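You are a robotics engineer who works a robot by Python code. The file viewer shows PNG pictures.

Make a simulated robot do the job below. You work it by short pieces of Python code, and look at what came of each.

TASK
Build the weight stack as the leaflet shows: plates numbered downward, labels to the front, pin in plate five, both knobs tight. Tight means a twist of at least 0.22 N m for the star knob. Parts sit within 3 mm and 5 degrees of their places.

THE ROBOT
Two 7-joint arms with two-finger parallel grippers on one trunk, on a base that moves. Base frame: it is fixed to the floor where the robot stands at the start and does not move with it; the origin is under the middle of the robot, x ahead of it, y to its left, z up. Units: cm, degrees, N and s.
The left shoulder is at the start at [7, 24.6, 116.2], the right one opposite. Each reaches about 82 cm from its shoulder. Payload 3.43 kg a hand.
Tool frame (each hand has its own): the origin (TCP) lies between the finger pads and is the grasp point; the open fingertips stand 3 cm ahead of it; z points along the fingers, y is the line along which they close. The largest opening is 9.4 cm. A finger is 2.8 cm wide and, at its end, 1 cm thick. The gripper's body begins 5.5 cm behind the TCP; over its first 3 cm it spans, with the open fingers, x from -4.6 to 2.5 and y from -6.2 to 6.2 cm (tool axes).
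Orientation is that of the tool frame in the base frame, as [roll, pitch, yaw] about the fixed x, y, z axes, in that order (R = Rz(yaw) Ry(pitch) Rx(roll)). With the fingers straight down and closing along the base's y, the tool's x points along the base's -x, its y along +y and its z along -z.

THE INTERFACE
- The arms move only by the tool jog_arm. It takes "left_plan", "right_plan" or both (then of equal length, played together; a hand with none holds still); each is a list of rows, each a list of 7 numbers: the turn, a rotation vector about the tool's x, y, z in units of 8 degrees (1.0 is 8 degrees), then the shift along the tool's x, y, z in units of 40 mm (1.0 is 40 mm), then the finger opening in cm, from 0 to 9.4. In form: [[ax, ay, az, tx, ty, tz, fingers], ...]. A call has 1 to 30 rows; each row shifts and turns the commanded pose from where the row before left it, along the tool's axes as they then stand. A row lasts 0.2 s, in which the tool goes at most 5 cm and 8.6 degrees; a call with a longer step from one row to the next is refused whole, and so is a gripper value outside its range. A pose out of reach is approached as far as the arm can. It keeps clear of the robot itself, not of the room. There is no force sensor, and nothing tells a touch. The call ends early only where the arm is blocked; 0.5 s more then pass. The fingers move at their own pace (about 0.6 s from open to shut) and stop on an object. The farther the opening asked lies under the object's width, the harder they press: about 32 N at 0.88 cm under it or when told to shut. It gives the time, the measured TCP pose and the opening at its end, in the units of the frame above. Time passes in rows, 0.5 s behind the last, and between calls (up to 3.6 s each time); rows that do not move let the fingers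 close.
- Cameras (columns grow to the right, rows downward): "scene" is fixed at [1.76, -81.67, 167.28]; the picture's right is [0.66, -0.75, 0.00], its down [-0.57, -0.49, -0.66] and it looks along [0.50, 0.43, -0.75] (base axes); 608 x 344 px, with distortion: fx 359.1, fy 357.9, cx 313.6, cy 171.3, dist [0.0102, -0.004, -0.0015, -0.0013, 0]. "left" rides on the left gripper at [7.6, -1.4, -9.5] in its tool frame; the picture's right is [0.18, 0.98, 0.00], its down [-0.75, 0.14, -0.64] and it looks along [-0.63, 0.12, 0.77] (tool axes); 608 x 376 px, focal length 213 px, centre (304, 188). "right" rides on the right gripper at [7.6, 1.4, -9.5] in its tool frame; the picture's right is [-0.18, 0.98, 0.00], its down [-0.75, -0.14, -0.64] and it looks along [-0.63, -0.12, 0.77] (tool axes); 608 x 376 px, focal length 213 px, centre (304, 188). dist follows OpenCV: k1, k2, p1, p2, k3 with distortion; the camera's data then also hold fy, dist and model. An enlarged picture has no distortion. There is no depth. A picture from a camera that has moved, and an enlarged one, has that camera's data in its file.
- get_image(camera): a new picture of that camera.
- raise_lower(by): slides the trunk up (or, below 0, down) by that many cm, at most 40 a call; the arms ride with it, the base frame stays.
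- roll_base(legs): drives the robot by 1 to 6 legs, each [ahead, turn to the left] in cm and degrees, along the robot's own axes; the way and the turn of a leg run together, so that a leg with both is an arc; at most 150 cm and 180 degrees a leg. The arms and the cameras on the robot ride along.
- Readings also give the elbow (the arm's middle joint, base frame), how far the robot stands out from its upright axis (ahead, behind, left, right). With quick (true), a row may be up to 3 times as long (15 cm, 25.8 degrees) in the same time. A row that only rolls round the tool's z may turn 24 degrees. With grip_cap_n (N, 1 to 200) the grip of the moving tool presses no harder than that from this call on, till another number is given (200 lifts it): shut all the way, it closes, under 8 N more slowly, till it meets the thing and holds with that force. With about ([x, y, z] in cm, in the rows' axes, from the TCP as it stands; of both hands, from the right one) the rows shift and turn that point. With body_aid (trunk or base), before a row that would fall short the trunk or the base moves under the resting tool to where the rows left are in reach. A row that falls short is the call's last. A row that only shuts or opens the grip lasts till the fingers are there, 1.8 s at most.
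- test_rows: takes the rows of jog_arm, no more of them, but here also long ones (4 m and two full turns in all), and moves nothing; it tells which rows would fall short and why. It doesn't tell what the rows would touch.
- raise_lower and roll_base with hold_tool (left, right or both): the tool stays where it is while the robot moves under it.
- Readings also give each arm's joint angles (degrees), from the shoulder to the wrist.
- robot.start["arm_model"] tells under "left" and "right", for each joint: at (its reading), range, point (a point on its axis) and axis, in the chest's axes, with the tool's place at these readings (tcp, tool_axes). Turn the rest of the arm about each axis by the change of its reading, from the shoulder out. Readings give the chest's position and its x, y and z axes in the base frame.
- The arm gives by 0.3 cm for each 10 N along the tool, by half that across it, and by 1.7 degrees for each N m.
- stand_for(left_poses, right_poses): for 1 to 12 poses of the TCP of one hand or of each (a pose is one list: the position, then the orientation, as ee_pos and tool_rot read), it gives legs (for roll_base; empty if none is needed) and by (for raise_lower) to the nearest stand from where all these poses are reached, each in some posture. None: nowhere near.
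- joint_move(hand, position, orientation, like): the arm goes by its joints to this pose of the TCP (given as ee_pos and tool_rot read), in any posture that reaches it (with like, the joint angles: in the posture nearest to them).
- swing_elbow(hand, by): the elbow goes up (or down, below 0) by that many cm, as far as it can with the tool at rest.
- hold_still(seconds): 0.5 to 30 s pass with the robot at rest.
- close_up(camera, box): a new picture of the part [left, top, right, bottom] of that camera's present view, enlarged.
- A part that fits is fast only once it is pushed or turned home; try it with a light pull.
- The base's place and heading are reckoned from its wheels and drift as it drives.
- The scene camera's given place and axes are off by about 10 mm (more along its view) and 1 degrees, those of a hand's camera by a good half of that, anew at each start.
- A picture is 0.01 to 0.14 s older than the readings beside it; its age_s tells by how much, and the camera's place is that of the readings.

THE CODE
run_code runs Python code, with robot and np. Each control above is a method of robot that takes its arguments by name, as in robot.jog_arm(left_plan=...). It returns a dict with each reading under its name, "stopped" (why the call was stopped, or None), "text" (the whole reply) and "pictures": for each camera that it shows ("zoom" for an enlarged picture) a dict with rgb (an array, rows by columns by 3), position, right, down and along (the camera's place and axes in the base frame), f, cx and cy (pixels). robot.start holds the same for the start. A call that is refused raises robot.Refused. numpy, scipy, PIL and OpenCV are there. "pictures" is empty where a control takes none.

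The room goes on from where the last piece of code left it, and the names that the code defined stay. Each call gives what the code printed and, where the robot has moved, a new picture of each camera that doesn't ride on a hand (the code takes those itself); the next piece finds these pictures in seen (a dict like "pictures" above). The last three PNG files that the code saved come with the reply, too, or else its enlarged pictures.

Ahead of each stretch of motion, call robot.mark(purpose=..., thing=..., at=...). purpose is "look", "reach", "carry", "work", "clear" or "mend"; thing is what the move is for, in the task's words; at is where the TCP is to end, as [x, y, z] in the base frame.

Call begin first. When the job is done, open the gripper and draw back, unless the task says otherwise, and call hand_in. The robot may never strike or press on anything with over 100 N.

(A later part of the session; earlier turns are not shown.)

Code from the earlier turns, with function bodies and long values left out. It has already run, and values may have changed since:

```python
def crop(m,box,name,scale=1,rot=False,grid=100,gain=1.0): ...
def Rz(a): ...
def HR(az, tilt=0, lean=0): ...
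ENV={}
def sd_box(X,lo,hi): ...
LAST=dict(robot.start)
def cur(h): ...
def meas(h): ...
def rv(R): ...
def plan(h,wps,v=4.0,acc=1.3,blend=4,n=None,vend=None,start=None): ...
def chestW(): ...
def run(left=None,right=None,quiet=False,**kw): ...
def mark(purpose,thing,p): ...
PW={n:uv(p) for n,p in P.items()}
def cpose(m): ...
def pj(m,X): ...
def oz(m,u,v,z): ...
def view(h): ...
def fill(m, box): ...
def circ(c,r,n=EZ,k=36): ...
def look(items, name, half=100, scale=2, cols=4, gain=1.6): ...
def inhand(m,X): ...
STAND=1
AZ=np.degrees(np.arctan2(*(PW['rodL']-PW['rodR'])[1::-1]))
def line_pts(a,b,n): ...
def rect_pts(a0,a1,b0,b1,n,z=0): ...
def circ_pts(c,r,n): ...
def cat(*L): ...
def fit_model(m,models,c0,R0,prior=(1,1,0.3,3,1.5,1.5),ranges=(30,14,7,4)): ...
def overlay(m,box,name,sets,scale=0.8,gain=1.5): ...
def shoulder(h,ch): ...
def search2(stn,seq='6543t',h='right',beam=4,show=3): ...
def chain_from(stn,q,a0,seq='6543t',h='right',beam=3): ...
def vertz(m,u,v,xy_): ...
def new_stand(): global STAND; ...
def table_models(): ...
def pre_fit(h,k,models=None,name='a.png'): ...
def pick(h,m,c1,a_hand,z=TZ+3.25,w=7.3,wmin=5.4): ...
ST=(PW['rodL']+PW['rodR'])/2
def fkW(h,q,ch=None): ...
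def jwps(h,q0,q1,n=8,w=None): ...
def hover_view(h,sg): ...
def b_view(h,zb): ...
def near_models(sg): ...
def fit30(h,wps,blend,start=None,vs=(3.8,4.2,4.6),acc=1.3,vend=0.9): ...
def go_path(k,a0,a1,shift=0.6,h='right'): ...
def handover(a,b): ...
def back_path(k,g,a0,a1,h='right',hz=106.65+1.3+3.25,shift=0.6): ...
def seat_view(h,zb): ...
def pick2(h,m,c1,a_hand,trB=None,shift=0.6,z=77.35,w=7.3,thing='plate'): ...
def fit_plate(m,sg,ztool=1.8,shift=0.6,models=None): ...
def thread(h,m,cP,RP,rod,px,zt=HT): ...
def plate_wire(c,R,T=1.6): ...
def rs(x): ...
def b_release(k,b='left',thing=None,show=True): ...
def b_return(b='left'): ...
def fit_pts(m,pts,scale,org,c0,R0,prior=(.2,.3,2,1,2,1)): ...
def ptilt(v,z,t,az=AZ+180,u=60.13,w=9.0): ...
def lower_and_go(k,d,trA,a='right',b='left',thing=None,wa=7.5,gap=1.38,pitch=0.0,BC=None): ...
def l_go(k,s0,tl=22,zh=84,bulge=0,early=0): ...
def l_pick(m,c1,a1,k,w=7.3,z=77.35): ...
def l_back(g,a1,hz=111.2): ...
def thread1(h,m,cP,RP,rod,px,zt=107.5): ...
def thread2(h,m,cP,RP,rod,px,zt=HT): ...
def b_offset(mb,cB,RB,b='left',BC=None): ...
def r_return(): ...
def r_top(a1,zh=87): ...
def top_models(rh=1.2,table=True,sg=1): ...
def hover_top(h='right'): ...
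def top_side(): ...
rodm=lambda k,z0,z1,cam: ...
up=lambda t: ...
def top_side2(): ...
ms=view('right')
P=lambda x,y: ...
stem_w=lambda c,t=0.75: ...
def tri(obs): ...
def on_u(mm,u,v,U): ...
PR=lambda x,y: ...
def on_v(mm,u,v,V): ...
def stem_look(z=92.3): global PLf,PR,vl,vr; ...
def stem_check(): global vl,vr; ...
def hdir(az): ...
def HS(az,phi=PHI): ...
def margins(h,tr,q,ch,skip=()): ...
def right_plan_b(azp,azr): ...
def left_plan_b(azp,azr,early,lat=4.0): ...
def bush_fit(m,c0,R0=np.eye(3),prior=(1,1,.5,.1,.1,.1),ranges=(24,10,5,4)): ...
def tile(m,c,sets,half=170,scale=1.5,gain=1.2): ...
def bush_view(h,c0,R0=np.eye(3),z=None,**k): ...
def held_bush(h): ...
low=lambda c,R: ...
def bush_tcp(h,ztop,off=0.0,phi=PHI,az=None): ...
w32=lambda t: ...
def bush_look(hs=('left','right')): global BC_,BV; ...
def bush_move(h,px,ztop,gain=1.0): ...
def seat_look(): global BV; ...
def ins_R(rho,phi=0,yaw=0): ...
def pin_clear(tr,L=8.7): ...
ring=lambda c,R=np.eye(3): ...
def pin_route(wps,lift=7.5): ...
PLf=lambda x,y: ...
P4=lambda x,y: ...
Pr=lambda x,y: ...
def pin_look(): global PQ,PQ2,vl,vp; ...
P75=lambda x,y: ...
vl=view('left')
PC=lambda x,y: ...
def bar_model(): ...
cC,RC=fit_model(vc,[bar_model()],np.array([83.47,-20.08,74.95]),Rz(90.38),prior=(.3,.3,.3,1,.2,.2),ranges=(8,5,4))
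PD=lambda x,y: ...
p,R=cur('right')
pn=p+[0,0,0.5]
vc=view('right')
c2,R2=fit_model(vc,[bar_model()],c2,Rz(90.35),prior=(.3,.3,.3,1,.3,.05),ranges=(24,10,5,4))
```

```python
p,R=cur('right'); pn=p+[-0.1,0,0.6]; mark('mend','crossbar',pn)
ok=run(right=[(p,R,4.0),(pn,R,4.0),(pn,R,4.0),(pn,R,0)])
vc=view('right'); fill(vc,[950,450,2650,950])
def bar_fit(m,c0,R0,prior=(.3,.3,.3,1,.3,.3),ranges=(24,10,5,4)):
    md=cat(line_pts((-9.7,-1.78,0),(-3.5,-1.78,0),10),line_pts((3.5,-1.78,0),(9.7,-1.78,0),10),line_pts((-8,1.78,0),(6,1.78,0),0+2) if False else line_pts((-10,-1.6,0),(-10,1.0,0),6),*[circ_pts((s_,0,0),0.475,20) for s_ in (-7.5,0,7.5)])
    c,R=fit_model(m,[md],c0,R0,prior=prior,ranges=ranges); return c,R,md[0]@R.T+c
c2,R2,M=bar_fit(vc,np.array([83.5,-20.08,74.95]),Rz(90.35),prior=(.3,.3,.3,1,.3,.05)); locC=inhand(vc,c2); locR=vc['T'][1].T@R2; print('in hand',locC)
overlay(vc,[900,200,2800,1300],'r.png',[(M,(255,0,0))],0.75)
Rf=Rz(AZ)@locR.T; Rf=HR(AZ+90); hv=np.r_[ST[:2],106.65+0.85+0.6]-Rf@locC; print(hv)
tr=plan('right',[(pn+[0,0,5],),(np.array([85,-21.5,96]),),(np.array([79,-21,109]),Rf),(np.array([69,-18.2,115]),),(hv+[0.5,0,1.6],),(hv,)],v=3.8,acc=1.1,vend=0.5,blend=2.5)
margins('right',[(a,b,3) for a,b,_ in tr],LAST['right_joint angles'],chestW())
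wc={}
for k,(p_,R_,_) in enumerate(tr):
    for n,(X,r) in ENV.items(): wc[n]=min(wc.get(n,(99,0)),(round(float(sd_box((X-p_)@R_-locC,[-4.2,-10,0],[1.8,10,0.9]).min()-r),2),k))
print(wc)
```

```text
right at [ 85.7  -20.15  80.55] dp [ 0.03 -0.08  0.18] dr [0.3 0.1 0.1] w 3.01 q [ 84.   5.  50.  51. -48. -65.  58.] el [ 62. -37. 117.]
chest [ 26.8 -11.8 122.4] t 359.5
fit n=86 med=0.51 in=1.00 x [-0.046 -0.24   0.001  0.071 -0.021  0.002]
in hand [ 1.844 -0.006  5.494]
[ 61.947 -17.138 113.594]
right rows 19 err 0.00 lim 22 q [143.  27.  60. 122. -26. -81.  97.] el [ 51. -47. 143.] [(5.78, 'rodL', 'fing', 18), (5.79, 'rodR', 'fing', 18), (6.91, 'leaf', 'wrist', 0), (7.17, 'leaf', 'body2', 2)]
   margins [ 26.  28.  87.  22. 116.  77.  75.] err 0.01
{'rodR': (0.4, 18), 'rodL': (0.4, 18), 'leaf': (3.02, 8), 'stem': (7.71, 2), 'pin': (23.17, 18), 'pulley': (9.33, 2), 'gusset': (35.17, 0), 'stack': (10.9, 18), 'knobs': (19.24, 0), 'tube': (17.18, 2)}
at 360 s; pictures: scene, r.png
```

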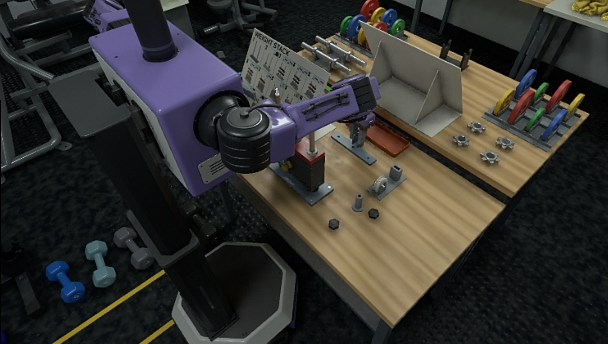

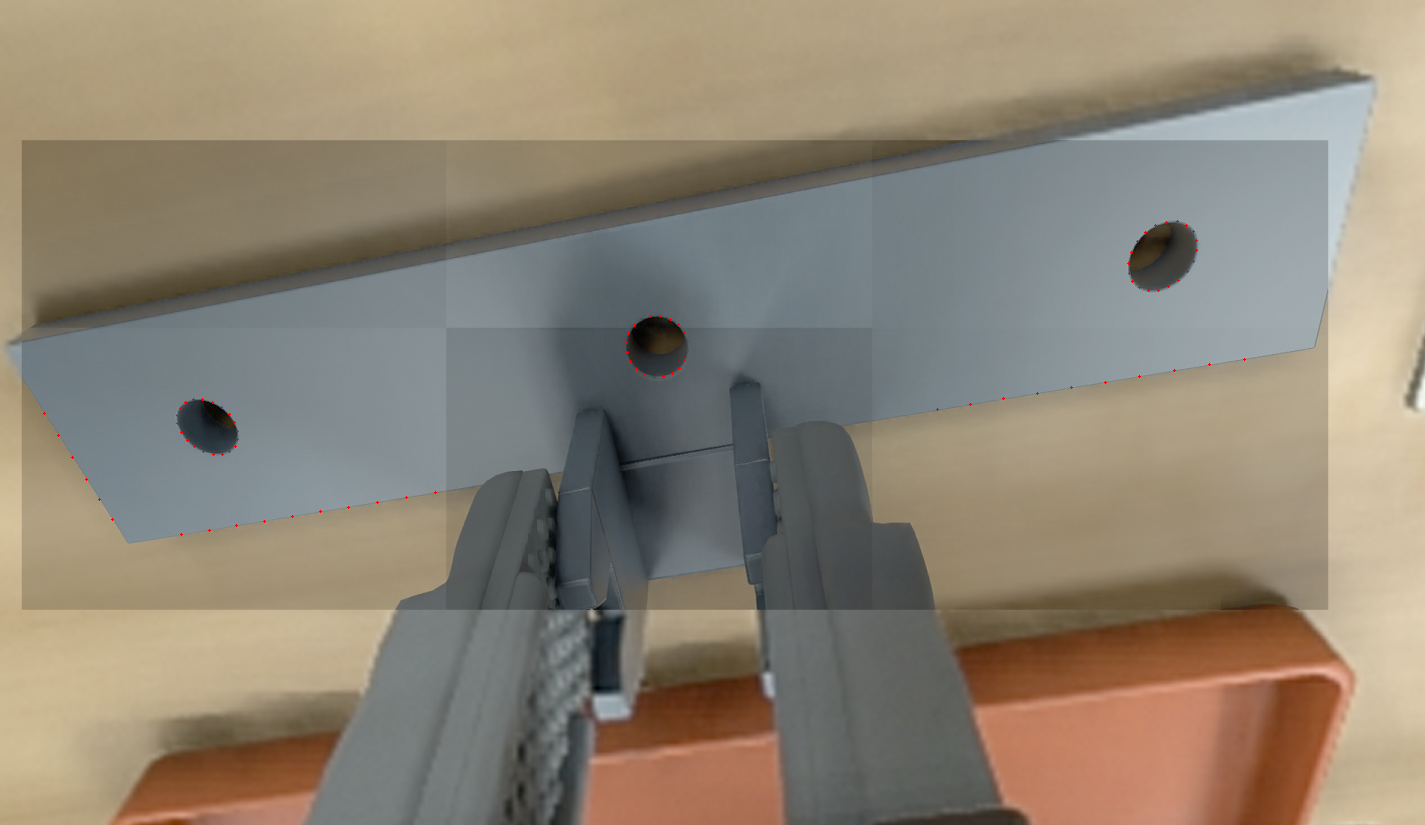

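```python
hv=hv+[0,0,0.2]
tr=plan('right',[(pn+[0,0,5],),(np.array([85,-21.5,96]),),(np.array([79,-21,109]),Rf),(np.array([69,-18.2,115.2]),),(hv+[0.5,0,1.6],),(hv,)],v=3.8,acc=1.0,vend=0.5,blend=2.5)
mark('carry','crossbar',hv-[0,0,2.5]); ok=run(right=tr)
def rods_model(cam,z0=93.3,z1=102.5):
    L=[]
    for k in ('rodL','rodR'):
        d=(PW[k]-cam)[:2]; D=np.linalg.norm(d); d=d/D; n=np.array([-d[1],d[0]]); a=0.8/D
        for s_ in (-1,1):
            xy=PW[k][:2]+0.8*(s_*n*np.sqrt(1-a*a)-d*a); L.append(line_pts((*xy,z0),(*xy,z1),14))
    return cat(*L)
def bar_look():
    global vc,vl,cC,RC
    vc=view('right'); vc['st']=STAND; fill(vc,[950,100,2650,950]); p,R=vc['T']; cC,RC,M=bar_fit(vc,p+R@locC,R@locR,prior=(.3,.3,.3,1,.5,.05),ranges=(14,8,4)); print('bar',cC,rv(RC@Rz(AZ).T),'in hand',inhand(vc,cC))
    top=rect_pts(-10,10,-2.9,2.9,20)[0]@Rz(AZ).T+np.r_[ST[:2],92]
    overlay(vc,[900,0,2800,1100],'r.png',[(M,(255,0,0)),(rods_model(cpose(vc)[0])[0],(0,255,0)),(np.vstack([circ(PW[k],0.3) for k in ('rodL','rodR')]),(0,255,255)),(top,(255,255,0))],0.8)
    vl=view('left'); u,v=pj(vl,np.array([60,-12,106.5])); fill(vl,[u-300,0,u+300,v+250]); crop(vl,[u-300,0,u+300,v+250],'c.png',1.8,gain=1.6,grid=50)
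bar_look()
```

```text
right at [ 61.97 -17.3  113.83] dp [ 0.02 -0.16  0.04] dr [0.3  0.   0.19] w 3.01 q [144.  27.  60. 122. -25. -81.  97.] el [ 51. -48. 143.]
chest [ 26.8 -11.9 122.3] t 363.9
fit n=86 med=0.47 in=0.98 x [ 0.002 -0.014 -0.01   0.088 -0.165 -0.003]
bar [ 60.006 -17.28  108.315] [ 0.253 -0.138  0.245] in hand [ 1.83  -0.004  5.504]
at 364 s; pictures: scene, r.png, c.png
```

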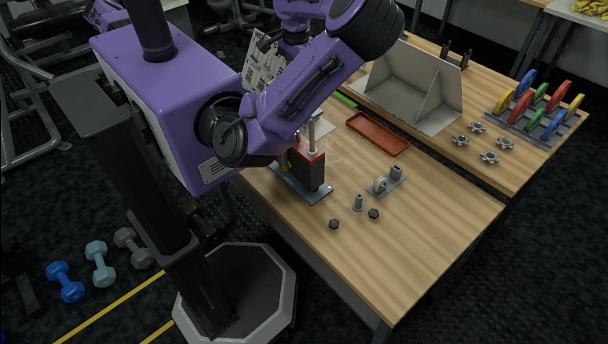

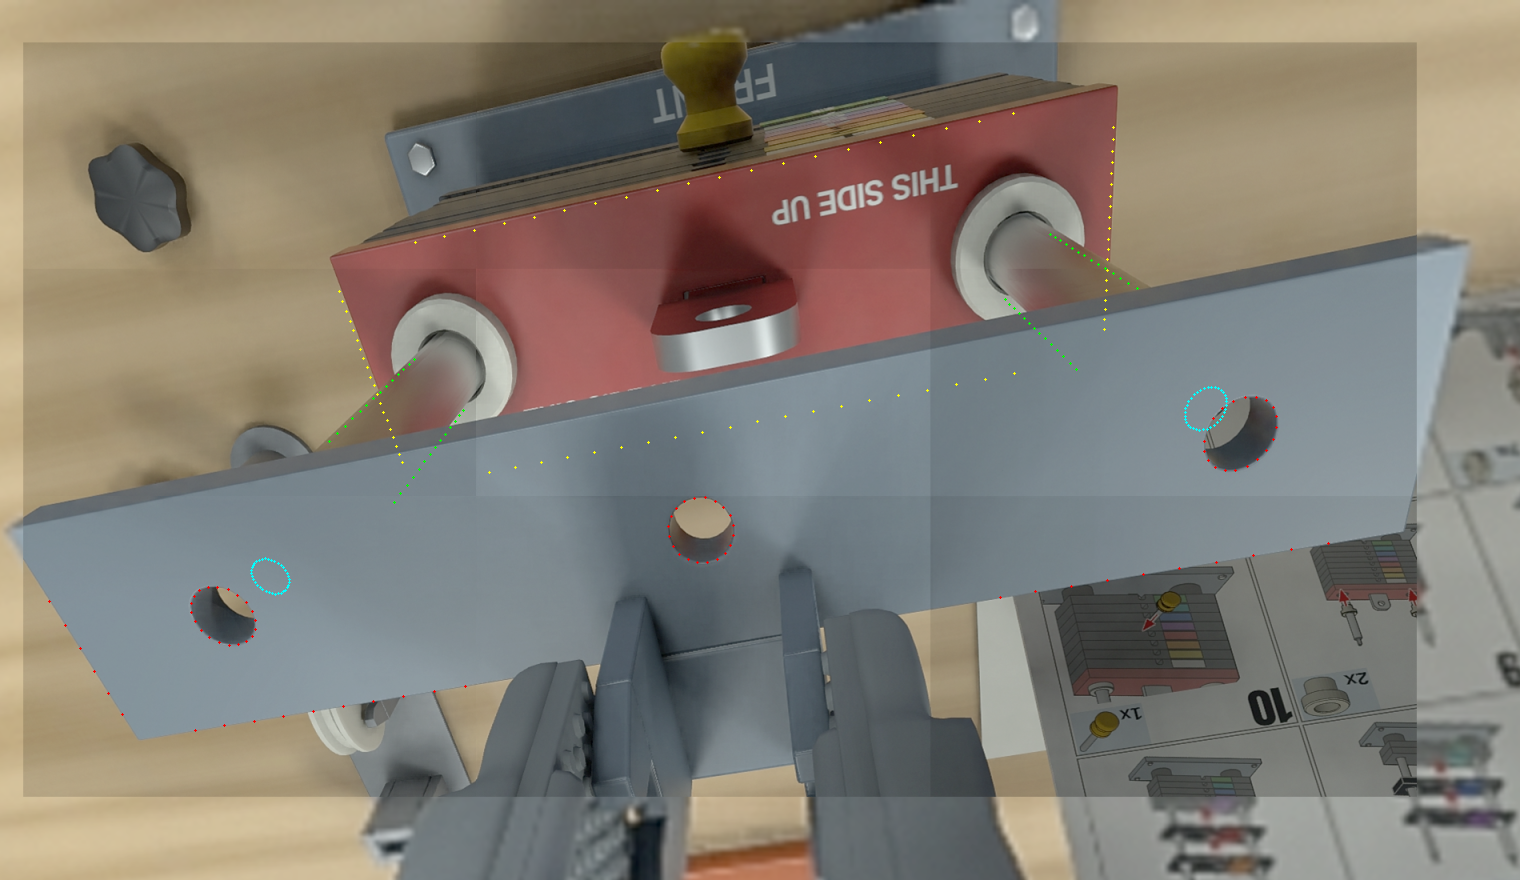

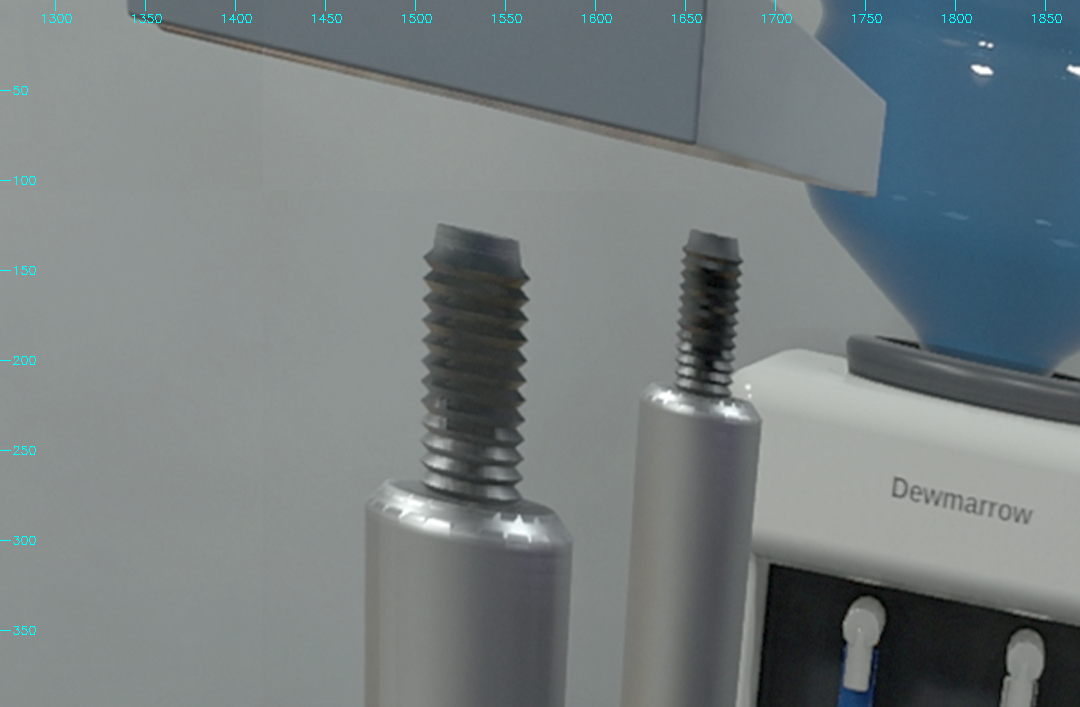

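```python
def stack_fit(m):
    cam=cpose(m)[0]; c0=np.r_[ST[:2],106.65]; Rm=rods_model(cam,94,98.3); L=[(Rm[0]-c0,Rm[1])]
    for k in ('rodL','rodR'):
        d=(cam-PW[k])[:2]; a=np.arctan2(d[1],d[0]); t=a+np.radians(np.linspace(-75,75,18)); cc=np.r_[PW[k][:2],92.87]
        L.append((cc+np.c_[0.875*np.cos(t),0.875*np.sin(t),0*t]-c0,np.c_[-np.sin(t),np.cos(t),0*t]))
    e=line_pts((-9.5,2.88,0),(9.5,2.88,0),16); e2=cat(line_pts((-9.98,2.6,0),(-9.98,0,0),6),line_pts((9.98,2.6,0),(9.98,0,0),6))
    md=cat(*L); c,R=fit_model(m,[md],c0,np.eye(3),prior=(.4,.4,.1,.4,.15,.15),ranges=(14,8,4,3))
    return {k:c+R@(PW[k]-c0) for k in ('rodL','rodR')},md[0]@R.T+c
S_,M=stack_fit(vc)
for k,s_ in (('rodL',7.5),('rodR',-7.5)): print(k,'stud',S_[k],'hole',cC+RC@[s_,0,-0.85],'move',(S_[k]-cC-RC@[s_,0,-0.85]))
overlay(vc,[1250,150,2450,650],'r.png',[(M,(0,255,0))],1.25)
u,v=pj(vl,np.array([60,-12,106.5])); PZ=lambda x,y:(int(u-300)+x/1.8,y/1.8)
for nm,xy,V in [('near front bot',(696,143),-7.28),('near back bot',(163,24),-7.28),('far front bot',(876,195),-27.28),('far front top',(885,102),-27.28),('studL top',(478,232),-9.65),('studR top',(714,234),-24.65),('shoulder L',(470,495),-9.65)]: print(nm,on_v(vl,*PZ(*xy),V))
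```

```text
fit n=83 med=0.41 in=0.96 x [-0.023  0.066 -0.027  0.045  0.404 -0.001]
rodL stud [ 60.044  -9.587 106.621] hole [ 59.941  -9.777 107.498] move [ 0.103  0.19  -0.877]
rodR stud [ 60.117 -24.587 106.629] hole [ 60.075 -24.776 107.432] move [ 0.041  0.189 -0.803]
near front bot [ 58.208  -7.28  107.441]
near back bot [ 61.587  -7.28  107.445]
far front bot [ 58.345 -27.28  107.386]
far front top [ 58.361 -27.28  108.346]
studL top [ 60.056  -9.65  106.664]
studR top [ 60.121 -24.65  106.658]
shoulder L [ 60.063  -9.65  105.016]
at 364 s; pictures: r.png
```

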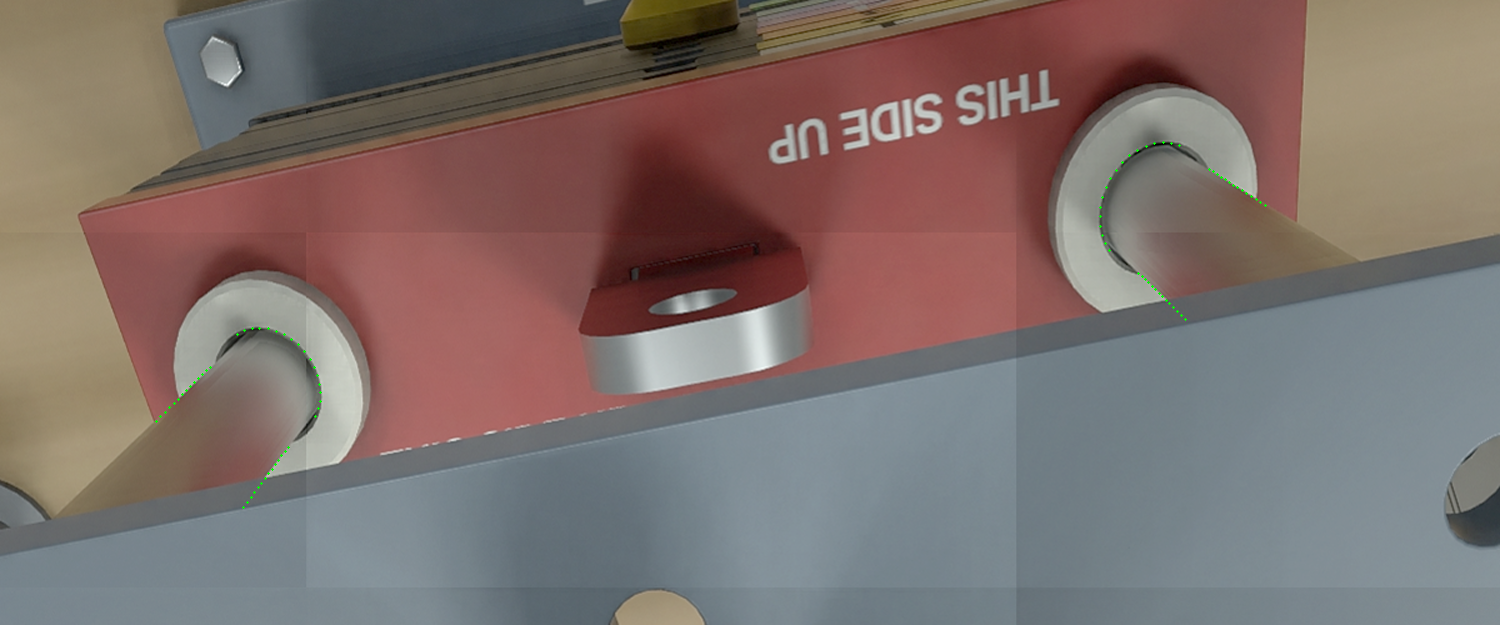

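```python
p,R=cur('right'); Rn=Rz(-0.15)@R
ok=run(right=[(p+[0.05,0.19,-0.3],Rn,0),(p+[0.06,0.2,-0.6],Rn,0)])
def bar_check(show=True):
    global vc,vl,cC,RC,PZ
    vc=view('right'); fill(vc,[950,100,2650,950]); p,R=vc['T']; cC,RC,M=bar_fit(vc,p+R@locC,R@locR,prior=(.3,.3,.3,1,.5,.05),ranges=(14,8,4)); S_,M2=stack_fit(vc); print('in hand',inhand(vc,cC),'top z',cC[2])
    for k,s_ in (('rodL',7.5),('rodR',-7.5)): print(k,'move',(S_[k]-cC-RC@[s_,0,-0.97]))
    overlay(vc,[900,0,2800,1100],'r.png',[(M,(255,0,0)),(M2,(0,255,0))],0.8)
    vl=view('left'); u,v=pj(vl,np.array([60,-12,106.5])); fill(vl,[u-300,0,u+300,v+250]); crop(vl,[u-300,0,u+300,v+250],'c.png',1.8,gain=1.6,grid=0); PZ=lambda x,y:(int(u-300)+x/1.8,y/1.8)
bar_check()
```

```text
right at [ 62.   -17.05 113.32] dp [-0.01 -0.12  0.13] dr [ 0.3  -0.2  -0.16] w 3.01 q [144.  26.  60. 122. -26. -80.  97.] el [ 51. -47. 143.]
chest [ 26.8 -11.9 122.3] t 364.7
fit n=86 med=0.52 in=0.97 x [ 0.003 -0.013 -0.008  0.071 -0.171 -0.002]
fit n=86 med=0.42 in=0.95 x [-0.013  0.077 -0.014  0.132  0.206  0.004]
in hand [ 1.831 -0.003  5.502] top z 107.73594252931132
rodL move [-0.163 -0.055 -0.162]
rodR move [-0.082 -0.055 -0.093]
at 365 s; pictures: scene, r.png, c.png
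```

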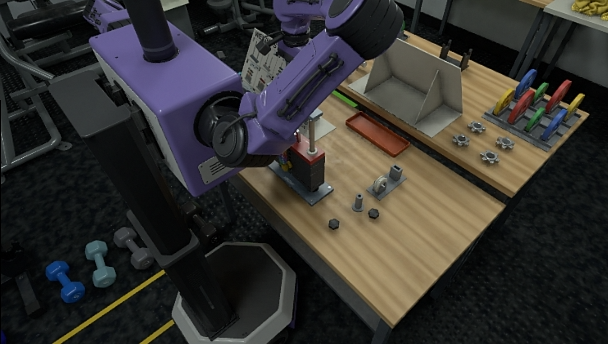

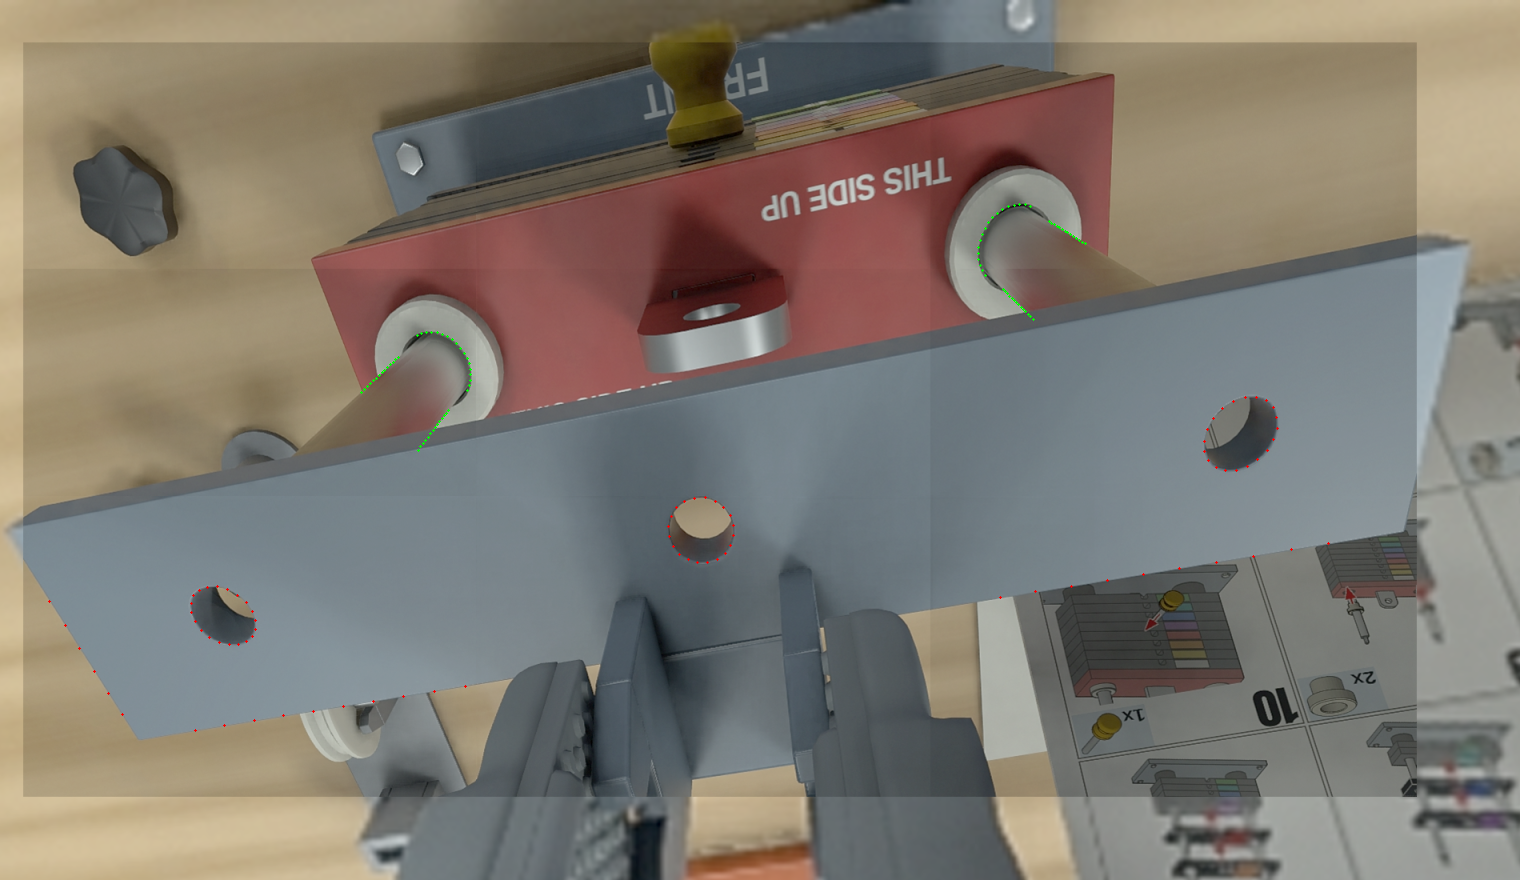

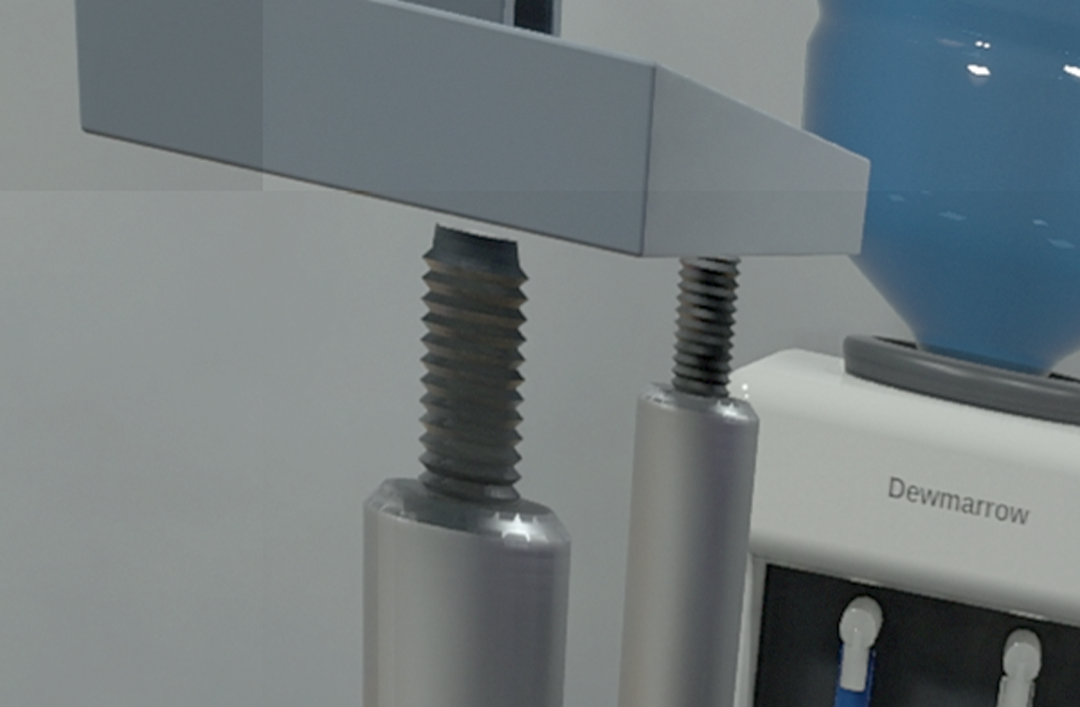

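```python
R_={}
for nm,xy,V in [('near front bot',(641,256),-7.1),('near back bot',(82,130),-7.1),('near front top',(655,66),-7.1),('far front bot',(861,253),-27.1),('far front top',(869,161),-27.1),('studL top',(477,233),-9.65),('studR',(708,300),-24.65)]: R_[nm]=on_v(vl,*PZ(*xy),V); print(nm,R_[nm])
wd=R_['near back bot'][0]-R_['near front bot'][0]; n_=R_['near front bot'][0]+wd/2; f_=R_['far front bot'][0]+wd/2
print('width',wd,'move L',R_['studL top'][0]-(n_*.875+f_*.125),'move R',R_['studR'][0]-(n_*.125+f_*.875))
```

```text
near front bot [ 58.487  -7.1   106.8  ]
near back bot [ 62.074  -7.1   106.824]
near front top [ 58.474  -7.1   107.763]
far front bot [ 58.422 -27.1   106.745]
far front top [ 58.449 -27.1   107.713]
studL top [ 60.06  -9.65 106.65]
studR [ 60.111 -24.65  105.981]
width 3.586638173737569 move L -0.21254150122013016 move R -0.11321476529168706
at 365 s; pictures: none, as the robot has not moved
```

```python
p,R=cur('right'); ok=run(right=[(p+[-0.13,-0.03,-0.02],Rz(0.3)@R,0)]); bar_check()
```

```text
right at [ 61.73 -17.14 113.22] dp [-0.15 -0.17  0.05] dr [ 0.3  -0.3  -0.06] w 3.01 q [143.  27.  60. 122. -26. -80.  98.] el [ 51. -47. 143.]
chest [ 26.9 -11.9 122.2] t 365.5
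fit n=86 med=0.51 in=0.98 x [ 0.006 -0.013 -0.01   0.055 -0.139 -0.002]
fit n=81 med=0.42 in=0.99 x [-0.092  0.    -0.035  0.046  0.306  0.009]
in hand [1.832 0.001 5.503] top z 107.75314965150413
rodL move [ 0.043 -0.03  -0.197]
rodR move [ 0.01  -0.03  -0.134]
at 365 s; pictures: scene, r.png, c.png
```

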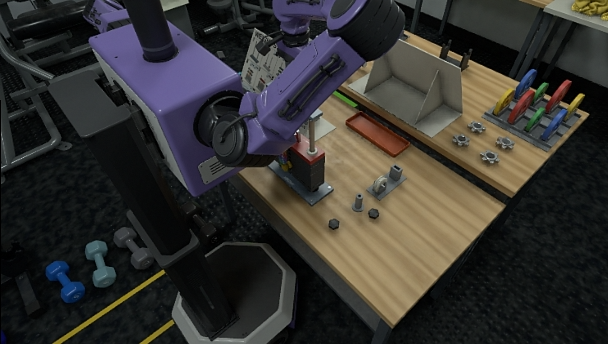

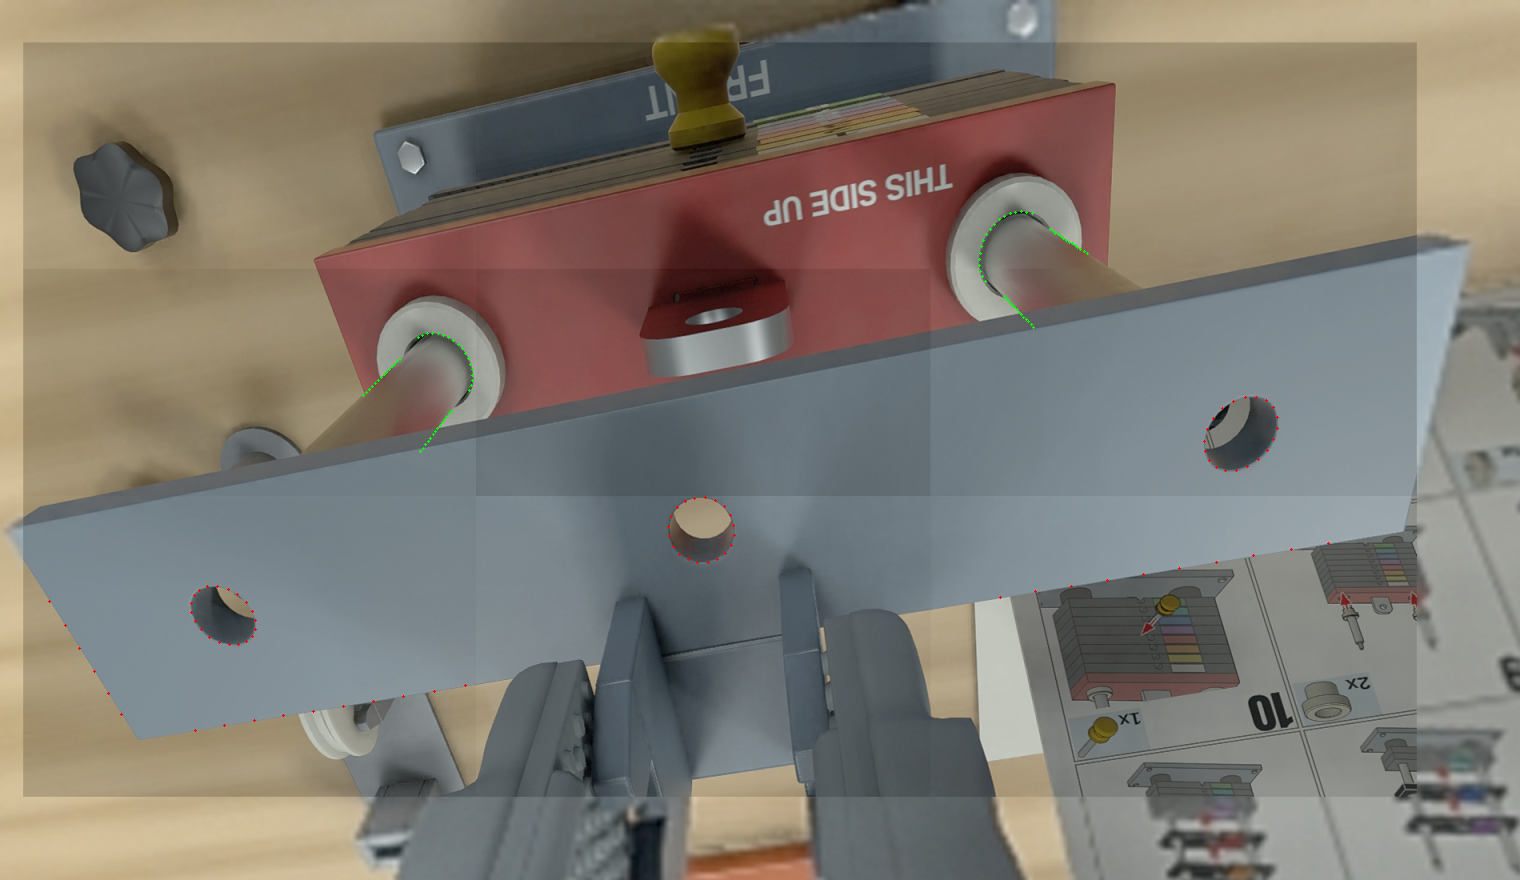

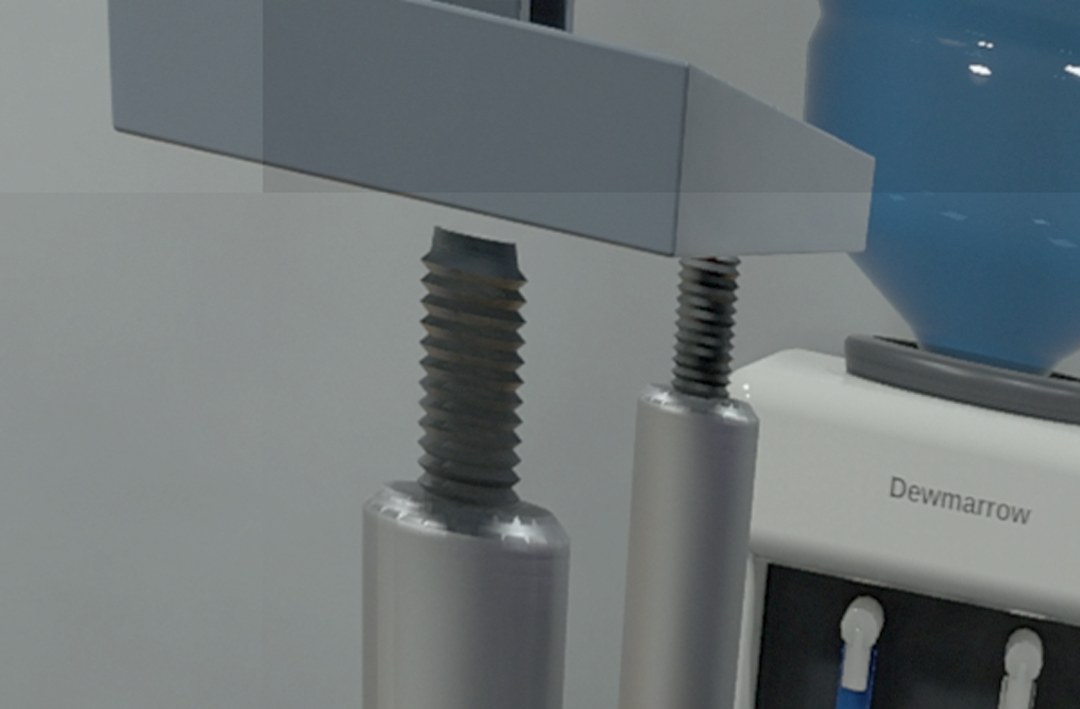

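```python
p,R=cur('right'); z0=meas('right')[0][2]
ok=run(right=plan('right',[(p+[0.02,-0.01,-0.8],)],v=0.4,acc=0.2))
dz=meas('right')[0][2]-z0; print(dz,rv(meas('right')[1]@R.T))
if dz<-0.55 and np.abs(rv(meas('right')[1]@R.T)).max()<0.9:
    ok=run(right=plan('right',[(p+[0.02,-0.01,-1.95],)],v=0.5,acc=0.25))
vc=view('right'); fill(vc,[950,350,2650,950]); p_,R_=vc['T']; cC,RC,M=bar_fit(vc,p_+R_@locC,R_@locR,prior=(.3,.3,.3,1,.5,.05),ranges=(14,8,4)); print(cC,inhand(vc,cC))
overlay(vc,[900,100,2800,1100],'r.png',[(M,(255,0,0))],0.7)
vl=view('left'); u,v=pj(vl,np.array([60,-12,106.5])); fill(vl,[u-300,0,u+300,v+250]); _=crop(vl,[u-300,0,u+300,v+250],'c.png',1.6,gain=1.6,grid=0)
```

```text
right at [ 61.83 -17.11 112.4 ] dp [-0.06 -0.13  0.03] dr [ 0.2  -0.3   0.04] w 3.01 q [142.  26.  60. 123. -28. -79.  98.] el [ 51. -47. 143.]
chest [ 26.9 -11.9 122.2] t 366.6
-0.8199999999999932 [ 0.202 -0.298  0.037]
right at [ 61.93 -16.98 111.42] dp [ 0.03 -0.    0.2 ] dr [ 0.2  -0.3   0.04] w 3.01 q [141.  26.  59. 123. -30. -77.  98.] el [ 52. -47. 142.]
chest [ 26.8 -11.9 122.2] t 367.8
fit n=78 med=0.47 in=0.92 x [-0.    -0.009  0.006  0.118 -0.205 -0.   ]
[ 60.117 -16.96  105.985] [ 1.836 -0.006  5.487]
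at 368 s; pictures: scene, r.png, c.png
```

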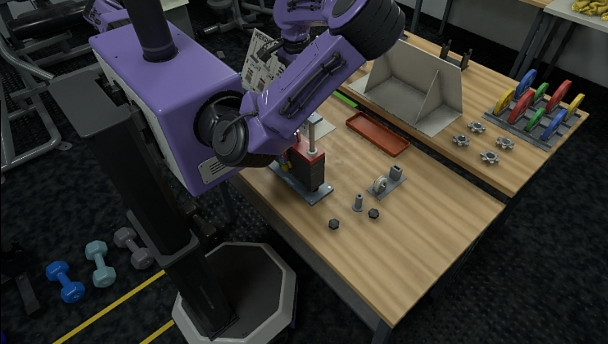

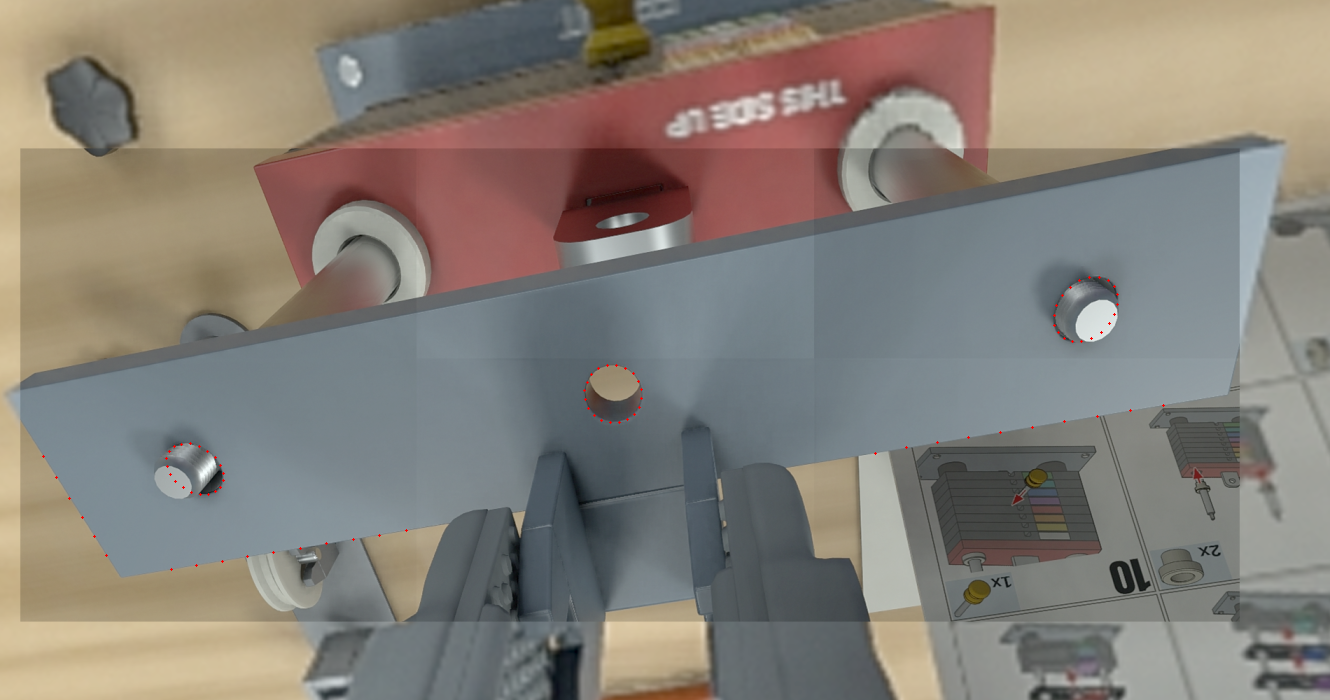

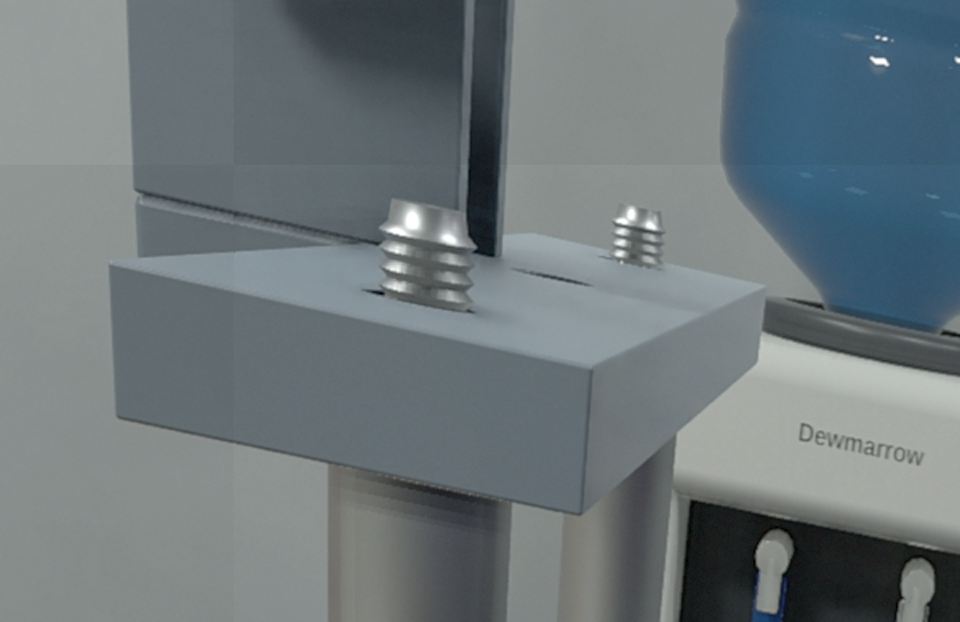

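```python
p,R=cur('right'); mark('clear','crossbar',p+[0,0,4]); ok=run(right=[(p+[0,0,0.12],R,0),(p+[0,0,0.15],R,4.8)])
vl=view('left'); u,v=pj(vl,np.array([60,-12,106.5])); fill(vl,[u-300,0,u+300,v+250]); _=crop(vl,[u-300,0,u+300,v+250],'c.png',1.3,gain=1.6,grid=0)
sc=view('scene'); vc=view('right')
look([(sc,'knob1',PW['knob1'],1.75),(sc,'knob2',PW['knob2'],1.75),(vc,'knob1',PW['knob1'],1.75)],'b.png',half=80,scale=3,gain=2.2)
print(LAST['text'][-700:])
```

```text
right at [ 61.81 -17.02 111.45] dp [-0.08 -0.05  0.08] dr [ 0.2  -0.3   0.04] w 4.8 q [142.  26.  59. 124. -30. -77.  97.] el [ 52. -47. 143.]
chest [ 26.7 -11.8 122.2] t 368.5
68.5
left_ee_pos: [54.65, -3.99, 99.85]
left_tool_rot: [-12.1, -88.4, 96.4]
left_width: 4.98
left_joint angles: [-4.2, 87.0, 137.0, 129.9, 164.3, 56.6, -152.3]
left_elbow: [40.26, 37.18, 118.83]
right_ee_pos: [59.52, -23.98, 111.48]
right_tool_rot: [179.8, 0.3, 173.8]
right_width: 4.8
right_joint angles: [141.5, 26.0, 58.9, 123.6, -29.7, -77.3, 97.4]
right_elbow: [46.27, -52.53, 142.88]
right joints allow a turn about the tool's z of: [110.0, -330.0]
trunk travel left (down, up): [-80.2, 3.8]
robot x, y, heading: [25.61, -14.8, -6.8]
stands out: [40.2, 27.2, 60.3, 42.2]
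chest position: [25.29, -14.77, 122.24]
chest axes: [[0.9935, -0.1142, 0.0], [0.1142, 0.9935, -0.0001], [0.0, 0.0001, 1.0]]
at 368 s; pictures: scene, c.png, b.png
```

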